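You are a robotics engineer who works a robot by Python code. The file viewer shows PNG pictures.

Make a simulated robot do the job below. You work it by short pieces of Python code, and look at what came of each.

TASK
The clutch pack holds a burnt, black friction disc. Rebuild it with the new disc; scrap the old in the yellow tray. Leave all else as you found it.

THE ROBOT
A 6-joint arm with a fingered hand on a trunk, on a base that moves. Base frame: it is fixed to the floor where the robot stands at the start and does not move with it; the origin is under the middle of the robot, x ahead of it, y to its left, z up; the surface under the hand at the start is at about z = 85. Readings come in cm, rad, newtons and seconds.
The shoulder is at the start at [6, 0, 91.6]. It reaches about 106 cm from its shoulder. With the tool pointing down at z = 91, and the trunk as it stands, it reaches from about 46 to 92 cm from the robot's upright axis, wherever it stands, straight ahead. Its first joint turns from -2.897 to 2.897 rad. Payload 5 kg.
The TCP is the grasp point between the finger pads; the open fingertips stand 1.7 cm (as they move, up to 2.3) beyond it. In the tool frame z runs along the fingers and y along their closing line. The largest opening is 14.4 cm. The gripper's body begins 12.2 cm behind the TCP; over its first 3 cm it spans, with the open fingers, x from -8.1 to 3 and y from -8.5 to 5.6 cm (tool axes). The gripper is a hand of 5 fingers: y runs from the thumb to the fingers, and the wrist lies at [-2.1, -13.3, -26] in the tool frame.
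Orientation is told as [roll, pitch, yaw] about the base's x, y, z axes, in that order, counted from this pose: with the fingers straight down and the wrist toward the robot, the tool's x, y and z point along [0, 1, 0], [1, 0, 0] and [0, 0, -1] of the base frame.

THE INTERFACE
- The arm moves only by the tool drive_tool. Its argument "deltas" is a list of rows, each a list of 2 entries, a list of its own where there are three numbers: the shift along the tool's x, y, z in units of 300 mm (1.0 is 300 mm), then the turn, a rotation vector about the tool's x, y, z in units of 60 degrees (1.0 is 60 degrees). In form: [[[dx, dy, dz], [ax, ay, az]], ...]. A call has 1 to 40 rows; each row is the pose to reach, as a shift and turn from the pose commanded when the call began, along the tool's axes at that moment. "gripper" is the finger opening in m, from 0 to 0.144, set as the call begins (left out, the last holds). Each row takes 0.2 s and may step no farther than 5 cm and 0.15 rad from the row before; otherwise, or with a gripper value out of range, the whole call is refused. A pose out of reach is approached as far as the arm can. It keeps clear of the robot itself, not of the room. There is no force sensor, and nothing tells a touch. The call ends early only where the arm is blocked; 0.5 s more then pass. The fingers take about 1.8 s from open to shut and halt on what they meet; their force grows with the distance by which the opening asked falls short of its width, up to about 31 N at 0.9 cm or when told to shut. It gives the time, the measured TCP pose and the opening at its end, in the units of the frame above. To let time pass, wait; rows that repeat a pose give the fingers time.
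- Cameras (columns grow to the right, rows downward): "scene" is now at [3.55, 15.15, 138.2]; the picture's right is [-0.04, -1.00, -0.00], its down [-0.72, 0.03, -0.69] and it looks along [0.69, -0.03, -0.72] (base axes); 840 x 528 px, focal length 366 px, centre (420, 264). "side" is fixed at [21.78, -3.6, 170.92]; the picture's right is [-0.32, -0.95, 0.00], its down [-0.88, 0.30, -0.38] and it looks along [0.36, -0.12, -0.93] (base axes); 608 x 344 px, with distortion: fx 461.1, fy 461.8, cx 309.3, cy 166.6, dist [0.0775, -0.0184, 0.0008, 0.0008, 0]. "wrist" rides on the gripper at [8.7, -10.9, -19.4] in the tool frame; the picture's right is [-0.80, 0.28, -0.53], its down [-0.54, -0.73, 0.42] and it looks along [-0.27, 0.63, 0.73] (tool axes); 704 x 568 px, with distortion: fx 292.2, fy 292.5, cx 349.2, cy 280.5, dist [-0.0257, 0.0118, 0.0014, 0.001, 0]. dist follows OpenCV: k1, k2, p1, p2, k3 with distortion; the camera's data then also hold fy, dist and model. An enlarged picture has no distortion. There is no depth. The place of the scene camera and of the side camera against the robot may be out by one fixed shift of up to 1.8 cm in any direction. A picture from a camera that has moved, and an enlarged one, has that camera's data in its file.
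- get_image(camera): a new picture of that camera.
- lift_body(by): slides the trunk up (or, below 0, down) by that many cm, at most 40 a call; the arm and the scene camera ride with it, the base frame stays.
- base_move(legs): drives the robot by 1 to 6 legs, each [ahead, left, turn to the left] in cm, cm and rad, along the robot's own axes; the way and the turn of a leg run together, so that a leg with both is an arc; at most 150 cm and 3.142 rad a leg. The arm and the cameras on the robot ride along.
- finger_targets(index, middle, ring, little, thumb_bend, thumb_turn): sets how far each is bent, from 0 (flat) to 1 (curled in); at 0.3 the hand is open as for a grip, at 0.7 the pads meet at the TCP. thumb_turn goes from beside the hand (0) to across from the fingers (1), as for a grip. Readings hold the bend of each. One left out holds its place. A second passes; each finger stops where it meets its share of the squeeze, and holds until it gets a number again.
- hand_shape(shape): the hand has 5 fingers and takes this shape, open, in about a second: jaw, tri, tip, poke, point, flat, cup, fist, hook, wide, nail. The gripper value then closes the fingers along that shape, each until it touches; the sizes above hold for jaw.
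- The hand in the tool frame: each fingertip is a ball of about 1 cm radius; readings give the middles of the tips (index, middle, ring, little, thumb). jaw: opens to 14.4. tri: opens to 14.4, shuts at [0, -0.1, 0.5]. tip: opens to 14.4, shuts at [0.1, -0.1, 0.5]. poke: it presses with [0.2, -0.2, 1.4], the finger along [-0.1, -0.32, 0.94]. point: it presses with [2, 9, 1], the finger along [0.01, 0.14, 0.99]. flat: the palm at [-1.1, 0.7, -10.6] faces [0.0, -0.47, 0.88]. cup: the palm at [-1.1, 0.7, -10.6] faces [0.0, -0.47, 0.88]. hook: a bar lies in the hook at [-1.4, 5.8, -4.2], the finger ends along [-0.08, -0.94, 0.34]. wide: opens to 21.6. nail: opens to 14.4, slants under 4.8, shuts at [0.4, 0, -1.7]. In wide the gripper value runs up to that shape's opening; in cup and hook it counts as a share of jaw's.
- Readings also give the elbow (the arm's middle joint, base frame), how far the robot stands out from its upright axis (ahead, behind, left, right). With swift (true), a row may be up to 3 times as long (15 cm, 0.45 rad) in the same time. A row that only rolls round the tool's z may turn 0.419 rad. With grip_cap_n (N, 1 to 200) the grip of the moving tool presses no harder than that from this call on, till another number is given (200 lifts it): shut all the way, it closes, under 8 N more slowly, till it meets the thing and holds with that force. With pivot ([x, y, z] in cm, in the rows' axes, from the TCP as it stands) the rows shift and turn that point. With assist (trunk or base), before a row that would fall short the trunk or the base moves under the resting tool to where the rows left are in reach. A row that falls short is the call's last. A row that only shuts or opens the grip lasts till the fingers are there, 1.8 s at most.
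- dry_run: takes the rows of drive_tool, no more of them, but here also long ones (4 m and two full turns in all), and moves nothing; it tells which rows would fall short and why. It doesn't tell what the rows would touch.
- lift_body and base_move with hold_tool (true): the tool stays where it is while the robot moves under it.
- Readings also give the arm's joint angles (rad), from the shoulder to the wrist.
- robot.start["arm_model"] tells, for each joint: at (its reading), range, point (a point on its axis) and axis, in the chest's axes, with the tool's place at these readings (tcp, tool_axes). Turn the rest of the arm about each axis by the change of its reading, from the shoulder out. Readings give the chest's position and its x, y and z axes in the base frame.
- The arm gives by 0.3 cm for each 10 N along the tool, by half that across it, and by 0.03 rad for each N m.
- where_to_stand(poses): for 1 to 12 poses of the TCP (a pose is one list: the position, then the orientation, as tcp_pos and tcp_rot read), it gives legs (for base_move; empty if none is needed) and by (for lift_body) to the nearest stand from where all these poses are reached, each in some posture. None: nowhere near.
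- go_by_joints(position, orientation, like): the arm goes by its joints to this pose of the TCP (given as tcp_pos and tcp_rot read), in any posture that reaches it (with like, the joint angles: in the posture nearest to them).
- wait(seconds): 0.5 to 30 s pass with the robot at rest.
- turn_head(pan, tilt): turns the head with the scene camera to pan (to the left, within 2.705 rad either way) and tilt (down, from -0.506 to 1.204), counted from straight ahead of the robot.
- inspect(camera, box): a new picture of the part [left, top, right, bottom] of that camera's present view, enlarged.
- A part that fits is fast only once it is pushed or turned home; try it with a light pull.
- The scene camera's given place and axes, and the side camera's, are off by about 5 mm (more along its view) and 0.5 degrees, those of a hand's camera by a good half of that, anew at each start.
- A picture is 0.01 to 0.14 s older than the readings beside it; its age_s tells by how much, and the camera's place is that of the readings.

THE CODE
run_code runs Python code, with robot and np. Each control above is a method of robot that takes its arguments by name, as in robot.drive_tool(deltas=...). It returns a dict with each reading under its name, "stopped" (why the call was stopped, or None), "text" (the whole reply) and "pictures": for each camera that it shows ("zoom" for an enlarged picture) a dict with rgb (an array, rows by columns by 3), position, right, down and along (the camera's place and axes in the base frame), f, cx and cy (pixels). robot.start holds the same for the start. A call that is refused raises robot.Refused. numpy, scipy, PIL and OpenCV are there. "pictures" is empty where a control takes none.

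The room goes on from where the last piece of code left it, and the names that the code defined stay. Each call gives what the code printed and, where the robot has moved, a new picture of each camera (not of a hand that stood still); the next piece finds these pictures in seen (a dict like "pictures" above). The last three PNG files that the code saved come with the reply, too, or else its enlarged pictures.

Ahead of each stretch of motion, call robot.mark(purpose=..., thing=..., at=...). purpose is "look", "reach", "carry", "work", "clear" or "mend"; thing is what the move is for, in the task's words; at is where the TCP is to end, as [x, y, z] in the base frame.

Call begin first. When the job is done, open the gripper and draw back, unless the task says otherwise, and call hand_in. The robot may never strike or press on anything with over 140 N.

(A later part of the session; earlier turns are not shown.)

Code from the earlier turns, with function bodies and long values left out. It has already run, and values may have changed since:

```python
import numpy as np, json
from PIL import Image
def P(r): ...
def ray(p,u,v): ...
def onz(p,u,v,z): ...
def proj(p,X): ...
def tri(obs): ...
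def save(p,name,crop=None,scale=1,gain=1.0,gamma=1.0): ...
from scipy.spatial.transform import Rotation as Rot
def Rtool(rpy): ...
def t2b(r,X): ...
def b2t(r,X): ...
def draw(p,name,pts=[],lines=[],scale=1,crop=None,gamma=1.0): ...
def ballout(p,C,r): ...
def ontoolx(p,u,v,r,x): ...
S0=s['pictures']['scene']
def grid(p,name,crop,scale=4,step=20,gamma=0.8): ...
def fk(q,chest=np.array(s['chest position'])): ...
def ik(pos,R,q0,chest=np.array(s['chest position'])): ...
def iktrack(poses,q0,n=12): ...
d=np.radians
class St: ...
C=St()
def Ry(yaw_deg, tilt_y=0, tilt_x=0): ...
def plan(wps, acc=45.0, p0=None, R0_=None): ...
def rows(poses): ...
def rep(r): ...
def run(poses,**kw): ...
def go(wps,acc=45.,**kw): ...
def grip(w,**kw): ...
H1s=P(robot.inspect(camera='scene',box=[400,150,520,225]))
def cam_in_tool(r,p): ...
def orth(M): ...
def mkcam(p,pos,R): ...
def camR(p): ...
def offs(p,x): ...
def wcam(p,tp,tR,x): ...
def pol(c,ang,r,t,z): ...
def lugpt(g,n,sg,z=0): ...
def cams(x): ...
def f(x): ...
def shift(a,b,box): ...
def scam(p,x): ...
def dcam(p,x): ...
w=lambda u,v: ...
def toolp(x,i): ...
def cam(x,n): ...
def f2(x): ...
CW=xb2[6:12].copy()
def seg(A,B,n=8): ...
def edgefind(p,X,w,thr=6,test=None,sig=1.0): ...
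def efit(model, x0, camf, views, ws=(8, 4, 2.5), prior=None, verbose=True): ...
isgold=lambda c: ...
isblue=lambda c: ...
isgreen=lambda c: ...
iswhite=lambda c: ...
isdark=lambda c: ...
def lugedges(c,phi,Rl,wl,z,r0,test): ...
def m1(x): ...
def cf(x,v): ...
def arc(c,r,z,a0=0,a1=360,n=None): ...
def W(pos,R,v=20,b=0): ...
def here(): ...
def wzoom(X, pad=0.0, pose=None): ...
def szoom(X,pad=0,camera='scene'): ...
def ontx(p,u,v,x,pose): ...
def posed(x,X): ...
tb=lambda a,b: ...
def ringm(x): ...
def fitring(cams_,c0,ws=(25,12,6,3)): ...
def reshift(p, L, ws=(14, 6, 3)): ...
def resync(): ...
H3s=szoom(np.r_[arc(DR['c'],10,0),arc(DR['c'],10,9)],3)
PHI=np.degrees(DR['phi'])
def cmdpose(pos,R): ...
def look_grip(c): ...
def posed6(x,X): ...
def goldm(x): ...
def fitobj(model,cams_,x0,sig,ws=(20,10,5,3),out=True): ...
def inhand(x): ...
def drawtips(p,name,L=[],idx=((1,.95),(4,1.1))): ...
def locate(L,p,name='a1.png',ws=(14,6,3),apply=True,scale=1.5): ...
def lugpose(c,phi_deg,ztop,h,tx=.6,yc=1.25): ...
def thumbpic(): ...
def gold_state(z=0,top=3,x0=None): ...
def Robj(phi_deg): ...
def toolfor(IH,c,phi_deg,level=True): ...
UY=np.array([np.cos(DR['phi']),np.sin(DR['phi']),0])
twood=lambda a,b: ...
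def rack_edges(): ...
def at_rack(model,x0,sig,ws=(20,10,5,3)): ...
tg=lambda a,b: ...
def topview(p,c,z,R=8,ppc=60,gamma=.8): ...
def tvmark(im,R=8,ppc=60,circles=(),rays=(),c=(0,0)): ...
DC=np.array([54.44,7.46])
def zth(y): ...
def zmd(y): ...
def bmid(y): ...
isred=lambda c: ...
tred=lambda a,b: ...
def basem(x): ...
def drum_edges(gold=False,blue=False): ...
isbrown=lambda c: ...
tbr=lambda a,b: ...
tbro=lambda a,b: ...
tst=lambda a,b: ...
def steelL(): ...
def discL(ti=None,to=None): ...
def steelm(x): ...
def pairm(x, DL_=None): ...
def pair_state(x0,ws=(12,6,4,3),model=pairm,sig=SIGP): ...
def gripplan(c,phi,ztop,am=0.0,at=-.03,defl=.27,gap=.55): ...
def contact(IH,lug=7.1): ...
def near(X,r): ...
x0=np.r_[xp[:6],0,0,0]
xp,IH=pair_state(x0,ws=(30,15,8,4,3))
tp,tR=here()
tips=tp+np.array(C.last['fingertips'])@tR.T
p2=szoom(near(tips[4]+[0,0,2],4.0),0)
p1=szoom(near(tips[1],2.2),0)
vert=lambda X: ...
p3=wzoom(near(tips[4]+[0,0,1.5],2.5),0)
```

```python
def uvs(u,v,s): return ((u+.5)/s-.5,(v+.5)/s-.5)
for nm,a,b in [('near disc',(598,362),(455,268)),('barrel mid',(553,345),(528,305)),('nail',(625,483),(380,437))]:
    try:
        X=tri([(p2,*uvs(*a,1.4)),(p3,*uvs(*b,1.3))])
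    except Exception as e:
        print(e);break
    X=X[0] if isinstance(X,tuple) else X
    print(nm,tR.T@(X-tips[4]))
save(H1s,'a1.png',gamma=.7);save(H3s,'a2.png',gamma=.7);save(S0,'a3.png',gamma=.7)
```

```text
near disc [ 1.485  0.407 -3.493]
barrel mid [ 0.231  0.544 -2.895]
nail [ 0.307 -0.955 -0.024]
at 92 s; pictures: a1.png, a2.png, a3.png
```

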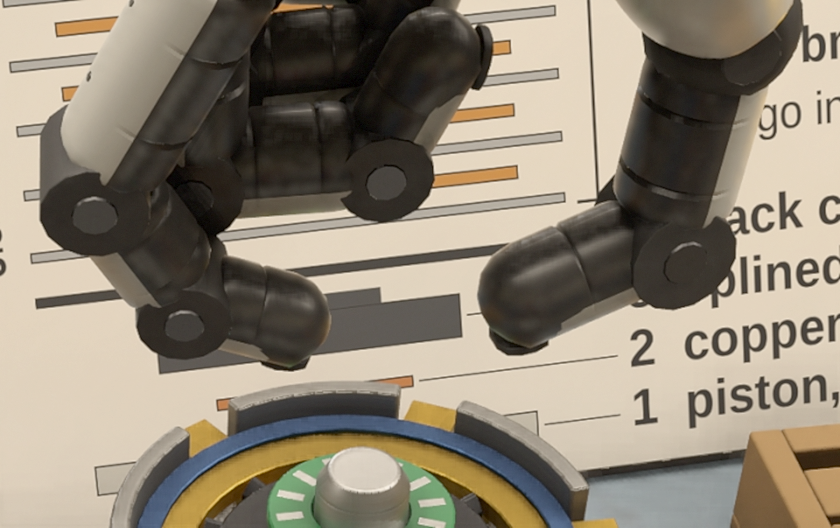

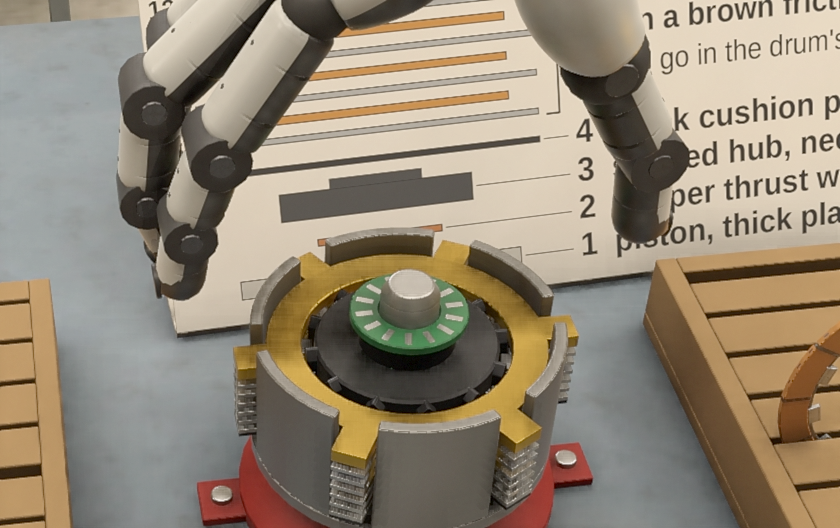

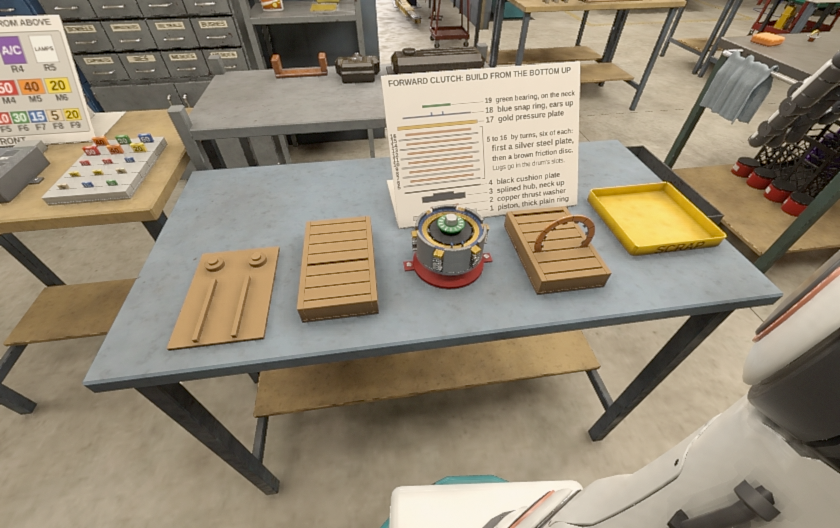

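```python
from PIL import ImageDraw
ims=[]
for n in ['W0','H3w','H4w','H5w','t0','t1','t2','pz','pm']:
    p=globals()[n];im=Image.fromarray((255*(np.array(p['rgb'])/255.)**.7).astype(np.uint8)).resize((470,380));ImageDraw.Draw(im).text((5,5),n,fill=(255,0,0));ims.append(im)
    print(n,np.array(p['position']),p['f'],p['cx'],p['cy'])
M=Image.new('RGB',(470*3,380*3))
for i,im in enumerate(ims): M.paste(im,(470*(i%3),380*(i//3)))
M.save('a1.png')
```

```text
W0 [ 31.1  -26.23 132.23] 292.2 349.2 280.5
H3w [ 46.775  -4.515 118.294] 1007.2 495.8 -15.3
H4w [ 47.366  -5.617 112.932] 708.9 388.5 76.9
H5w [ 47.366  -5.617 112.932] 708.9 388.5 79.2
t0 [ 47.73  -6.71 116.36] 1263.4 414.8 -387.0
t1 [ 47.7   -6.99 116.03] 1263.4 414.8 -387.0
t2 [ 47.81  -6.42 113.35] 1263.4 414.8 -387.0
pz [ 47.622  -6.052 112.17 ] 3764.3 1454.2 -483.4
pm [ 47.836  -7.266 116.178] 3778.3 -124.2 524.1
at 92 s; pictures: a1.png
```

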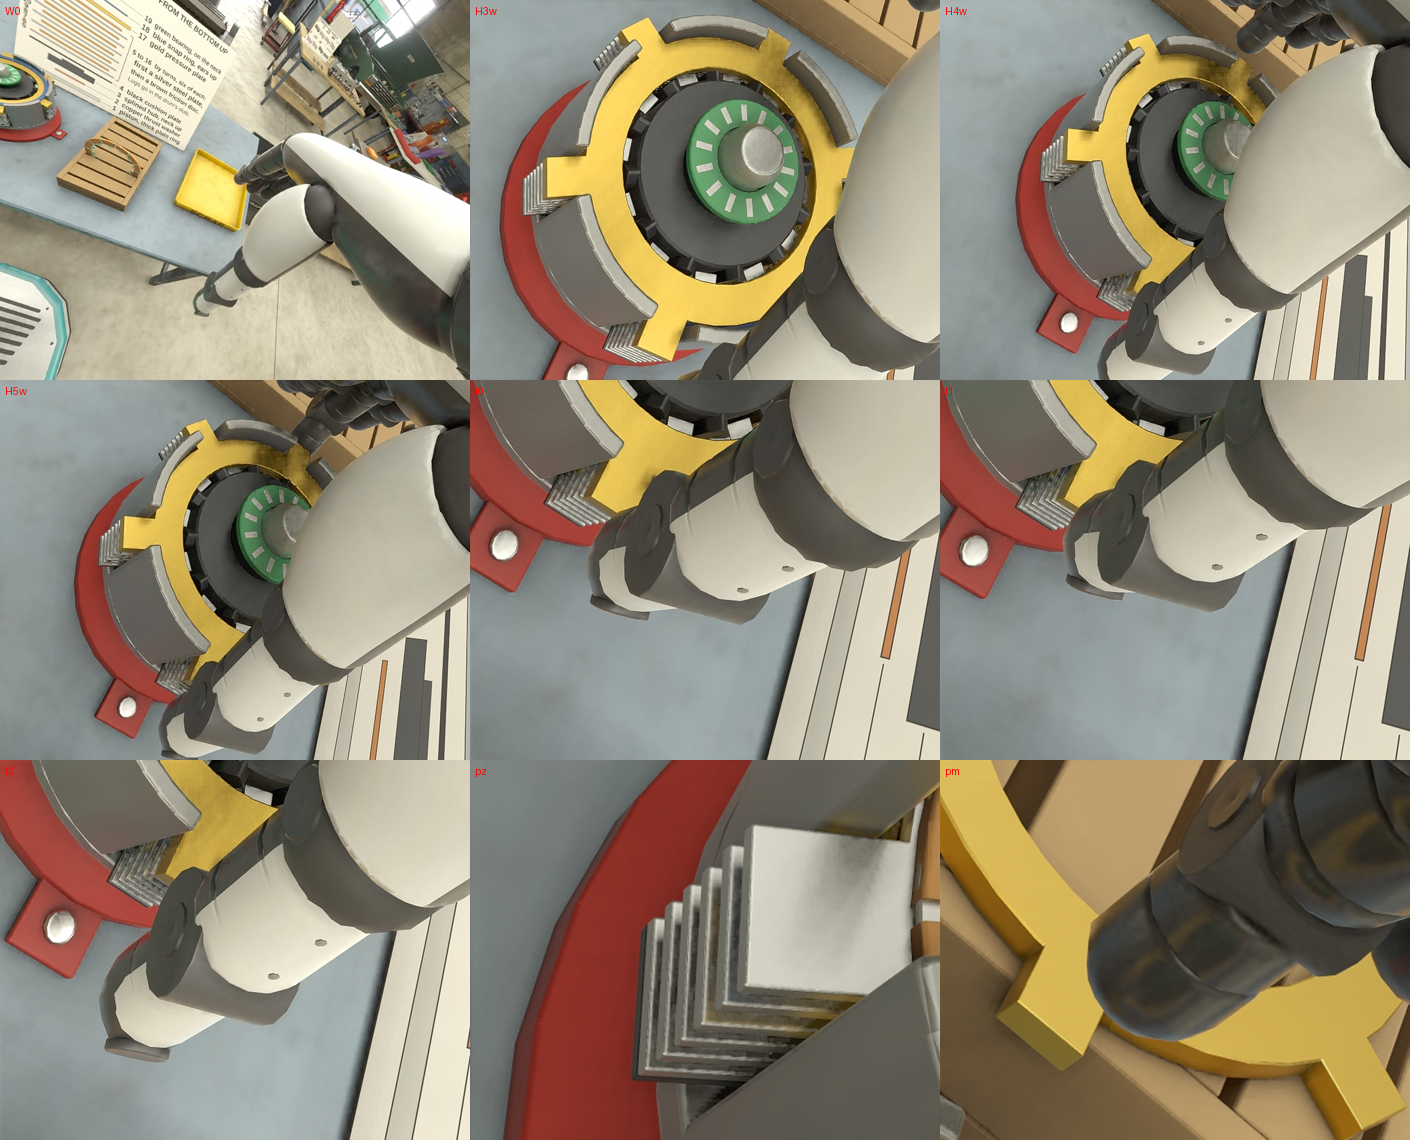

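```python
def ipj(p,u,v,x=1.575):
    q=wcam(p,np.zeros(3),np.eye(3),CW);o,dd=ray(q,u,v);return o+dd*(x-o[0])/dd[0]
pn=wzoom(near(tips[4]+[0,0,1.5],2.5),0)
now=ipj(pn,*uvs(455,268,1.3));print('now',now,now-np.array([0.09,-7.44,.5]))
for n,uv,tip in [('t0',(267,213),(0.05,-7.25,.4)),('t1',(270,202),(-.04,-6.69,.65)),('t2',(261,247),(-.21,-9.01,.01))]:
    X=ipj(globals()[n],*uv);print(n,X,X-np.array(tip))
ims=[]
for n,tip in [('t0',(0.05,-7.25,.4)),('t1',(-.04,-6.69,.65)),('t2',(-.21,-9.01,.01))]:
    q=wcam(globals()[n],np.zeros(3),np.eye(3),CW);T=np.array(tip)
    draw(q,'a%s.png'%(int(n[1])+1),lines=[(ballout(q,T,1.1),(0,255,0)),(np.array([T+[0,0,-z] for z in range(4)]),(255,0,0))],pts=[(np.array([T+[0,0,-z] for z in range(4)]),(255,255,0))],scale=1.3,gamma=.6)
```

```text
now [ 1.575 -7.204 -3.295] [ 1.485  0.236 -3.795]
t0 [ 1.575 -7.028 -2.923] [ 1.525  0.222 -3.323]
t1 [ 1.575 -6.884 -2.898] [ 1.615 -0.194 -3.548]
t2 [ 1.575 -7.466 -3.098] [ 1.785  1.544 -3.108]
at 92 s; pictures: a1.png, a2.png, a3.png
```

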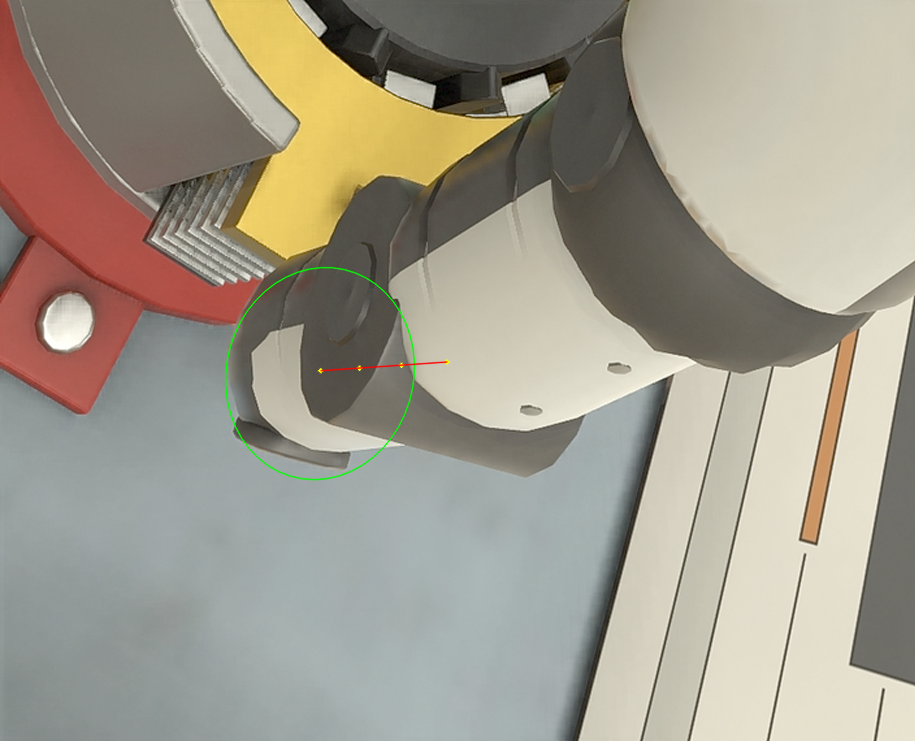

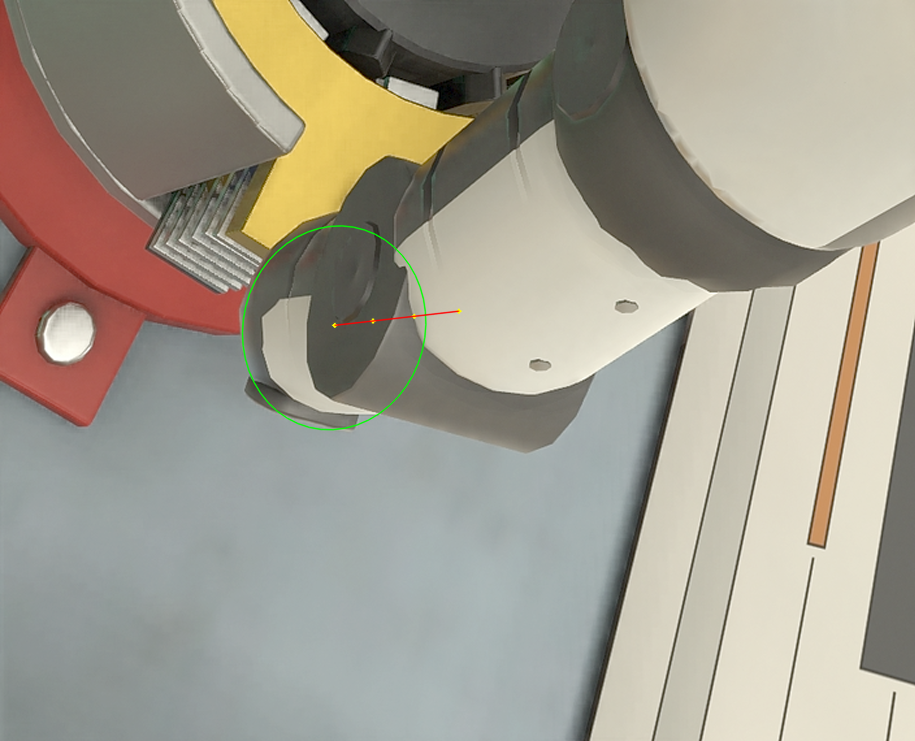

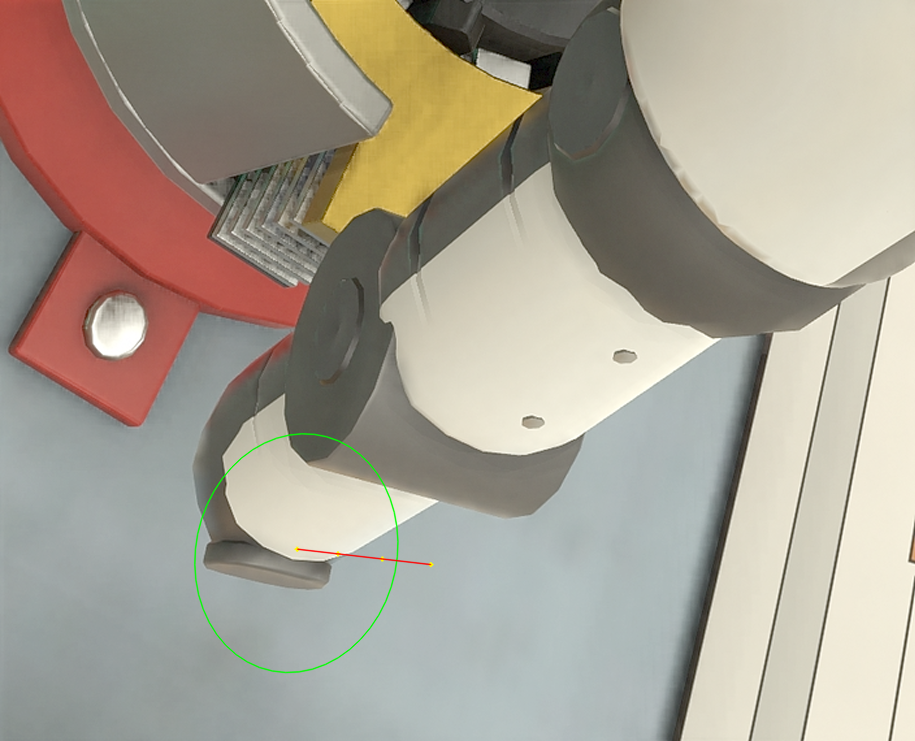

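```python
tp,tR=here()
robot.mark(purpose='mend',thing='top steel plate with friction disc',at=[float(tp[0]),float(tp[1]),96.7])
th=np.array([.09,-7.44,.5]);piv=C.p+C.R@th
ps=[]
for a in (1.2,3.2,4.5):
    Rn=C.R@Rot.from_rotvec([d(a),0,0]).as_matrix();ps.append((piv-Rn@th-UY*.04*a,Rn))
run(ps)
rep(robot.finger_targets(middle=0.26))
hov,Rh=lugpose(DC,PHI,96.7,0,tx=0,yc=0.3)
tp,tR=here()
go([W(tp+[0,-.15,1.2],tR,10,.8),W(hov,Rh,12)],acc=40)
grip(8.8)
rep(robot.finger_targets(index=0.10,middle=0.195,ring=0.12,little=0.15))
xp,IH=pair_state(np.r_[DC[0],DC[1],92.5,0,0,d(PHI),0,0,0])
tp,tR=here();tips=tp+np.array(C.last['fingertips'])@tR.T
p2=szoom(near(tips[4]+[0,0,2],4.0),0);p3=wzoom(near(tips[4]+[0,0,1.5],2.5),0)
draw(p2,'a2.png',lines=[(vert(tips[4]),(255,0,0)),(ballout(p2,tips[4],1.1),(0,255,0))],pts=[(vert(tips[4]),(255,255,0))],scale=1.4,gamma=.55)
draw(p3,'a3.png',lines=[(vert(tips[4]),(255,0,0)),(ballout(p3,tips[4],1.1),(0,255,0))],pts=[(vert(tips[4]),(255,255,0))],scale=1.3,gamma=.6)
```

```text
t 93.3 stopped None cmd [53.735  6.843 93.341] read [53.7, 7.24, 93.77] dpos [-0.035  0.397  0.429] drot(mrad) [23.787  2.291  2.681] w 18.17
  tips [[1.31, 12.08, -1.83], [-1.59, 7.1, 0.67], [-4.3, 11.87, -1.59], [-6.92, 9.55, -3.74], [0.09, -7.44, 0.5]] bend [0.1, 0.36, 0.12, 0.14, 0.15, 1.0] q [0.08, 0.215, 0.0, 1.567, -0.037, 1.892, -2.552] chest [0.01, 0.04, 91.57]
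t 94.2 stopped None cmd [53.735  6.843 93.341] read [53.67, 6.98, 93.47] dpos [-0.065  0.137  0.129] drot(mrad) [2.96  3.708 1.305] w 18.24
  tips [[1.31, 12.08, -1.83], [-1.49, 9.24, 0.63], [-4.3, 11.87, -1.59], [-6.92, 9.55, -3.74], [0.13, -7.54, 0.51]] bend [0.1, 0.26, 0.12, 0.14, 0.15, 1.0] q [0.075, 0.215, 0.0, 1.569, -0.047, 1.88, -2.538] chest [0.05, 0.02, 91.55]
t 95.2 stopped None cmd [53.767  6.732 96.656] read [53.56, 6.77, 96.74] dpos [-0.207  0.038  0.084] drot(mrad) [-3.624  1.289 -1.692] w 18.18
  tips [[1.31, 12.08, -1.83], [-1.54, 9.26, 0.51], [-4.3, 11.87, -1.59], [-6.92, 9.55, -3.74], [0.13, -7.38, 0.49]] bend [0.1, 0.26, 0.12, 0.14, 0.15, 1.0] q [0.108, 0.22, 0.0, 1.503, -0.056, 2.005, -2.59] chest [0.05, 0.03, 91.55]
t 96.7 stopped None cmd [53.767  6.732 96.656] read [53.56, 6.77, 96.72] dpos [-0.207  0.038  0.064] drot(mrad) [-3.839  2.265 -1.694] w 8.45
  tips [[0.91, 5.26, 0.56], [-1.51, 5.34, 0.47], [-3.82, 5.51, 0.0], [-6.0, 5.86, -1.77], [0.01, -5.3, 0.41]] bend [0.46, 0.46, 0.46, 0.45, 0.47, 0.99] q [0.108, 0.222, 0.0, 1.503, -0.058, 2.005, -2.588] chest [0.05, 0.03, 91.56]
t 98.0 stopped None cmd [53.767  6.732 96.656] read [53.55, 6.78, 96.72] dpos [-0.217  0.048  0.064] drot(mrad) [-3.839  2.265 -1.694] w 14.93
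  tips [[1.14, 10.81, -0.98], [-1.49, 10.2, 0.1], [-4.16, 10.71, -1.11], [-6.78, 9.03, -3.35], [0.02, -5.69, 0.42]] bend [0.18, 0.22, 0.19, 0.18, 0.44, 0.99] q [0.108, 0.222, 0.0, 1.503, -0.058, 2.005, -2.588] chest [0.05, 0.03, 91.56]
n 236 med 0.4 inl 0.92
tool corr [ 0.071 -0.104 -0.006] [ 1.009  3.652 -0.014] off [-0.004  0.155  0.038] offR [ 0.166  4.926 -3.704]
n 126 med 0.45 inl 0.9
shift [ 3.329 -1.158]
n 411 med 0.41 inl 0.93
obj [54.456  7.378 92.495] tilt [-0.066  0.163] yaw 96.54780193795933 in tool [-0.776  0.326  4.2  ]
disc offset [-0.001 -0.   ] dyaw 0.026544695785040383
at 98 s; pictures: scene, wrist, side, a1.png, a2.png, a3.png
```

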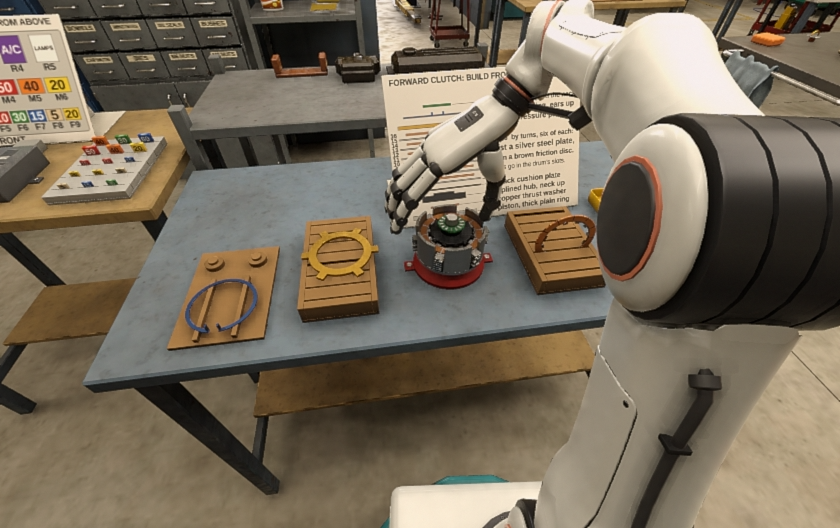

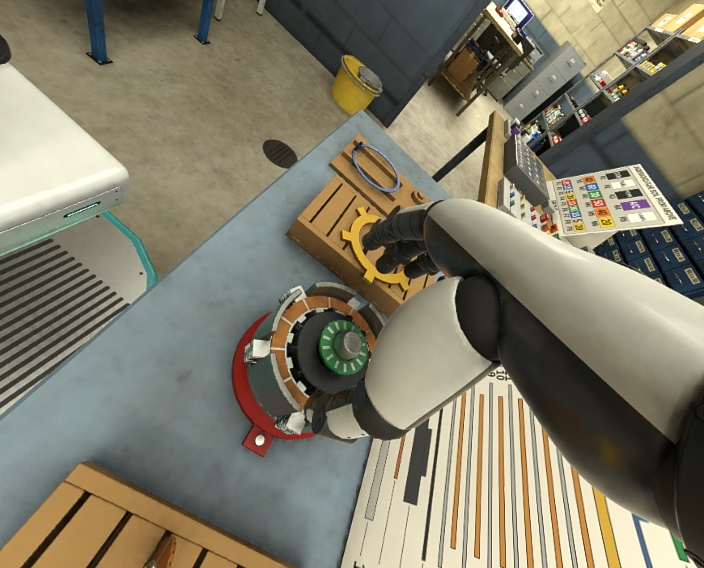

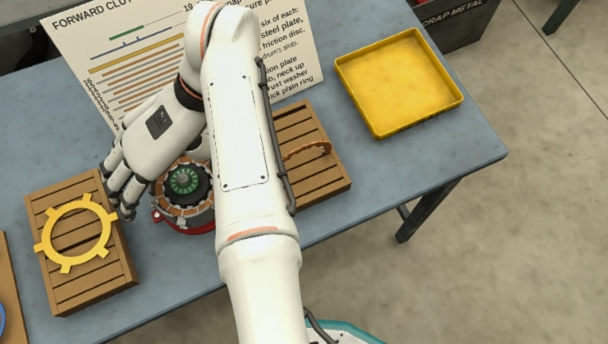

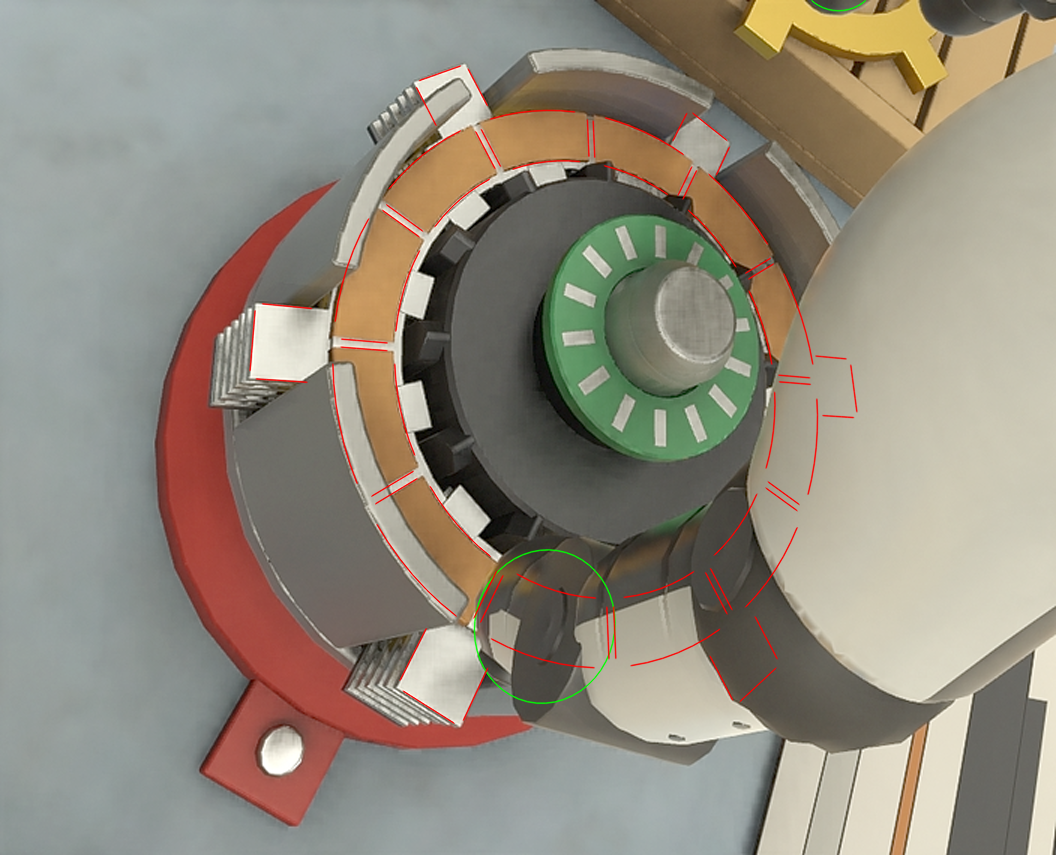

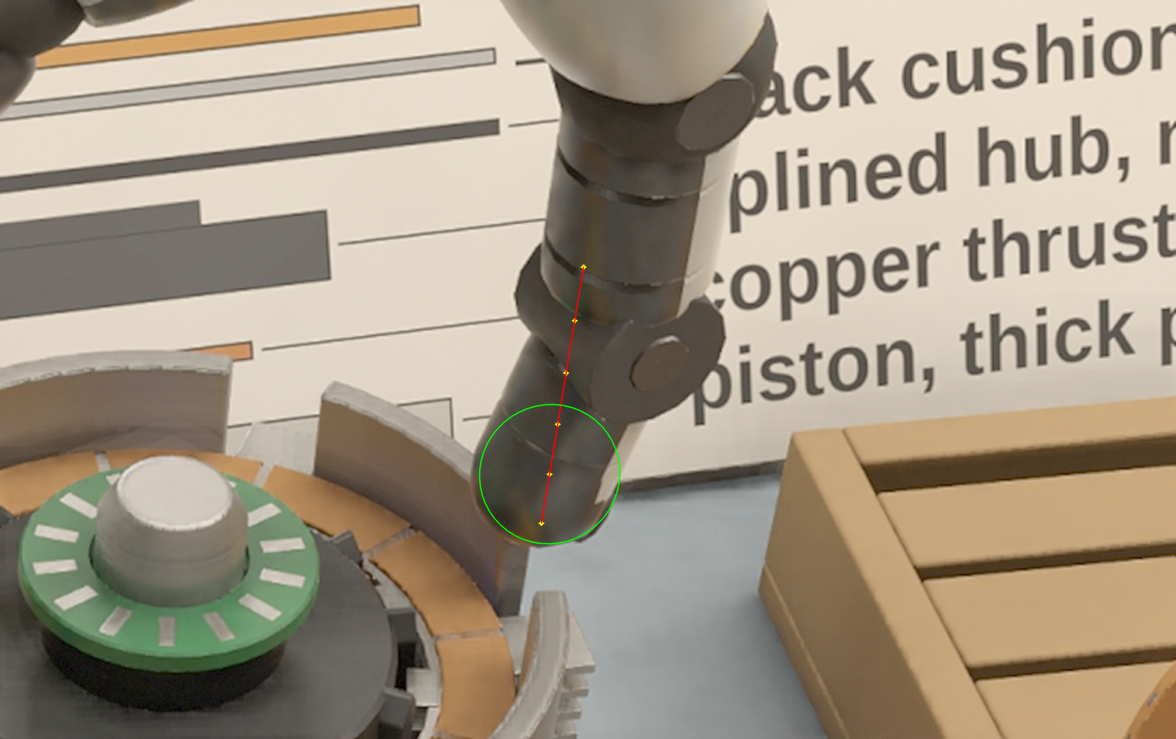

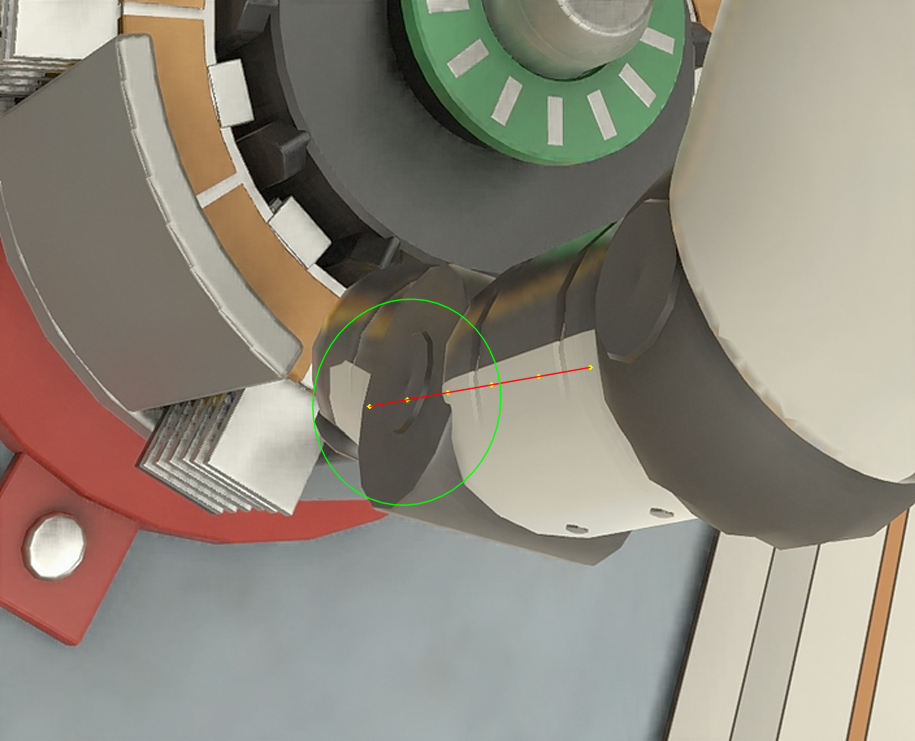

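```python
yt=-5.62;ztop=92.49;h=.17
pre,R=lugpose(DC,PHI,ztop,h,tx=0,yc=yt+8.5)
tch,_=lugpose(DC,PHI,ztop,h,tx=0,yc=yt+8.15)
fin,_=lugpose(DC,PHI,ztop,h,tx=0,yc=yt+7.25)
robot.mark(purpose='reach',thing='top steel plate with friction disc',at=[float(v) for v in fin])
r=go([W(pre+[0,-.1,3.7],R,14,1.2),W(pre+[0,0,.1],R,9,.25),W(tch,R,3)],acc=35)
xp,IH=pair_state(np.r_[xp[:6],0,0,0]);contact(IH)
```

```text
t 99.5 stopped None cmd [54.168  4.656 92.622] read [53.94, 4.73, 92.79] dpos [-0.228  0.074  0.168] drot(mrad) [-4.081  0.922 -0.573] w 16.41
  tips [[1.26, 12.15, -1.77], [-1.56, 10.88, 0.11], [-4.27, 11.85, -1.57], [-6.83, 9.29, -3.61], [0.02, -5.69, 0.42]] bend [0.1, 0.19, 0.12, 0.16, 0.14, 1.0] q [0.145, 0.25, 0.0, 1.562, -0.03, 1.929, -2.628] chest [0.05, 0.02, 91.56]
n 138 med 0.31 inl 0.92
tool corr [-0.14  -0.037  0.057] [ 2.36   2.452 -0.006] off [-0.144  0.119  0.095] offR [ 1.277  2.382 -2.578]
n 41 med 0.5 inl 1.0
shift [ 3.615 -1.571]
n 330 med 0.35 inl 0.92
obj [54.407  7.478 92.513] tilt [-0.001  0.149] yaw 96.60520768244965 in tool [-0.949  2.56   0.209]
disc offset [-0.   -0.01] dyaw -0.03577088837172299
mid from lug end 1.24 lateral 0.21 above top 0.10
thumb from lug end 1.21 lateral 0.15 above top -0.22
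at 100 s; pictures: scene, wrist, side, a1.png, a2.png
```

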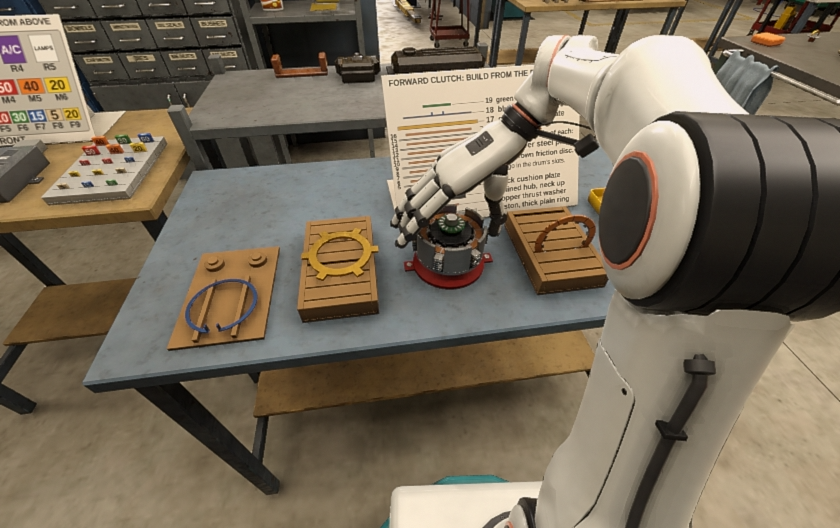

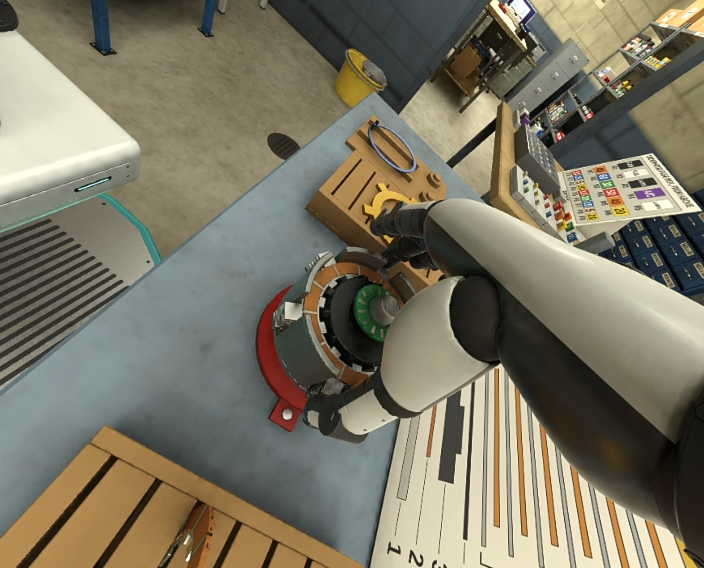

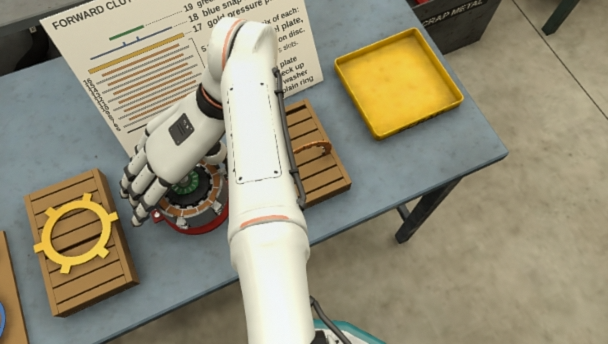

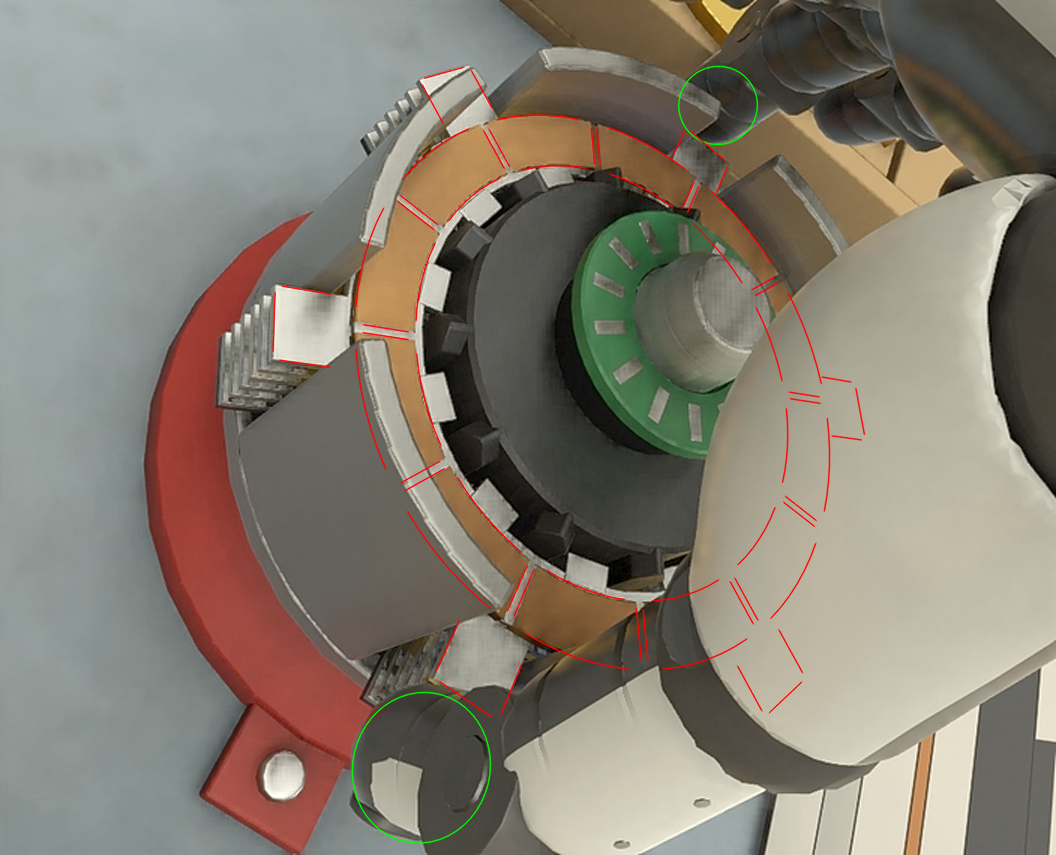

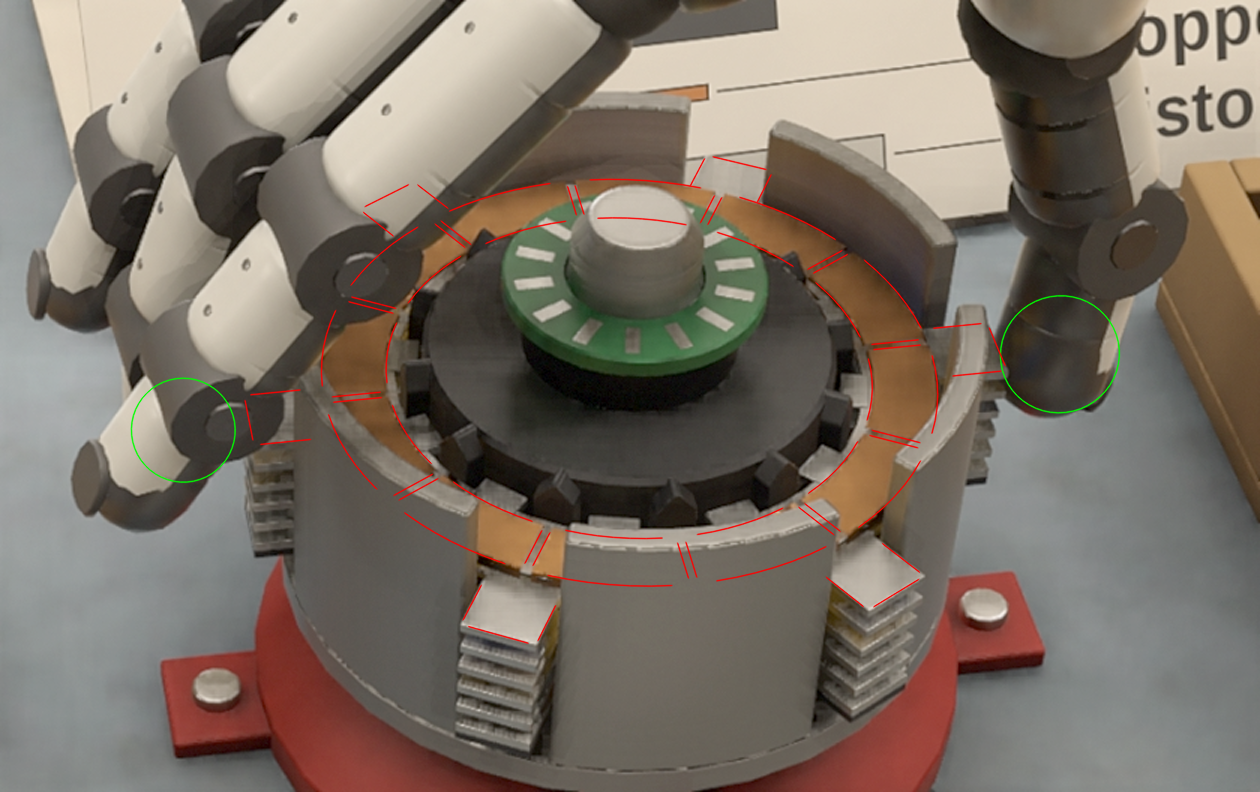

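```python
ux=np.array([np.cos(d(PHI-90)),np.sin(d(PHI-90)),0])
run([(C.p+ux*.2+[0,0,-.06],C.R)])
rep(robot.finger_targets(middle=0.297))
r=run([(C.p+UY*s,C.R) for s in(.4,.8,1.0,1.0)])
xp,IH=pair_state(np.r_[xp[:6],0,0,0]);contact(IH)
tp,tR=here();tips=tp+np.array(C.last['fingertips'])@tR.T
p2=szoom(near(tips[4]+[0,0,1],3.0),0)
draw(p2,'a3.png',lines=[(vert(tips[4]),(255,0,0)),(ballout(p2,tips[4],1.1),(0,255,0))],scale=1.2,gamma=.55)
```

```text
t 100.0 stopped None cmd [54.366  4.679 92.562] read [53.99, 4.85, 92.85] dpos [-0.376  0.171  0.288] drot(mrad) [-2.127  1.352 -0.571] w 16.41
  tips [[1.26, 12.15, -1.77], [-1.56, 10.88, 0.11], [-4.27, 11.85, -1.57], [-6.83, 9.29, -3.61], [0.05, -5.64, 0.39]] bend [0.1, 0.19, 0.12, 0.16, 0.14, 1.0] q [0.145, 0.255, 0.0, 1.555, -0.03, 1.932, -2.628] chest [0.06, 0.02, 91.55]
t 101.1 stopped None cmd [54.366  4.679 92.562] read [54.1, 5.07, 92.89] dpos [-0.266  0.391  0.328] drot(mrad) [6.875 2.315 1.435] w 16.58
  tips [[1.26, 12.15, -1.77], [-1.62, 9.46, 0.53], [-4.27, 11.85, -1.57], [-6.83, 9.29, -3.61], [-0.01, -5.81, 0.37]] bend [0.1, 0.25, 0.12, 0.16, 0.13, 1.0] q [0.145, 0.255, 0.0, 1.557, -0.023, 1.934, -2.634] chest [0.04, 0.07, 91.56]
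t 102.1 stopped None cmd [54.251  5.673 92.562] read [54.05, 5.69, 92.9] dpos [-0.201  0.017  0.338] drot(mrad) [-4.51   2.876 -0.579] w 16.94
  tips [[1.26, 12.15, -1.77], [-1.58, 9.01, 0.65], [-4.27, 11.85, -1.57], [-6.83, 9.29, -3.61], [-0.02, -6.23, 0.39]] bend [0.1, 0.26, 0.12, 0.16, 0.09, 1.0] q [0.127, 0.25, 0.0, 1.562, -0.019, 1.915, -2.606] chest [0.04, 0.01, 91.56]
n 169 med 0.26 inl 0.95
tool corr [ 0.138 -0.043  0.028] [0.424 4.692 0.013] off [-0.007  0.075  0.123] offR [-1.09   6.573 -2.559]
n 52 med 0.4 inl 0.98
shift [ 2.626 -1.5  ]
n 353 med 0.42 inl 0.89
obj [54.541  7.485 92.458] tilt [-0.156  0.141] yaw 96.4499217067126 in tool [-0.66   1.634  0.225]
disc offset [-0.007  0.   ] dyaw 0.028177427047784934
mid from lug end 0.33 lateral -0.17 above top -0.41
thumb from lug end 0.79 lateral -0.16 above top -0.18
at 102 s; pictures: scene, wrist, side, a1.png, a2.png, a3.png
```

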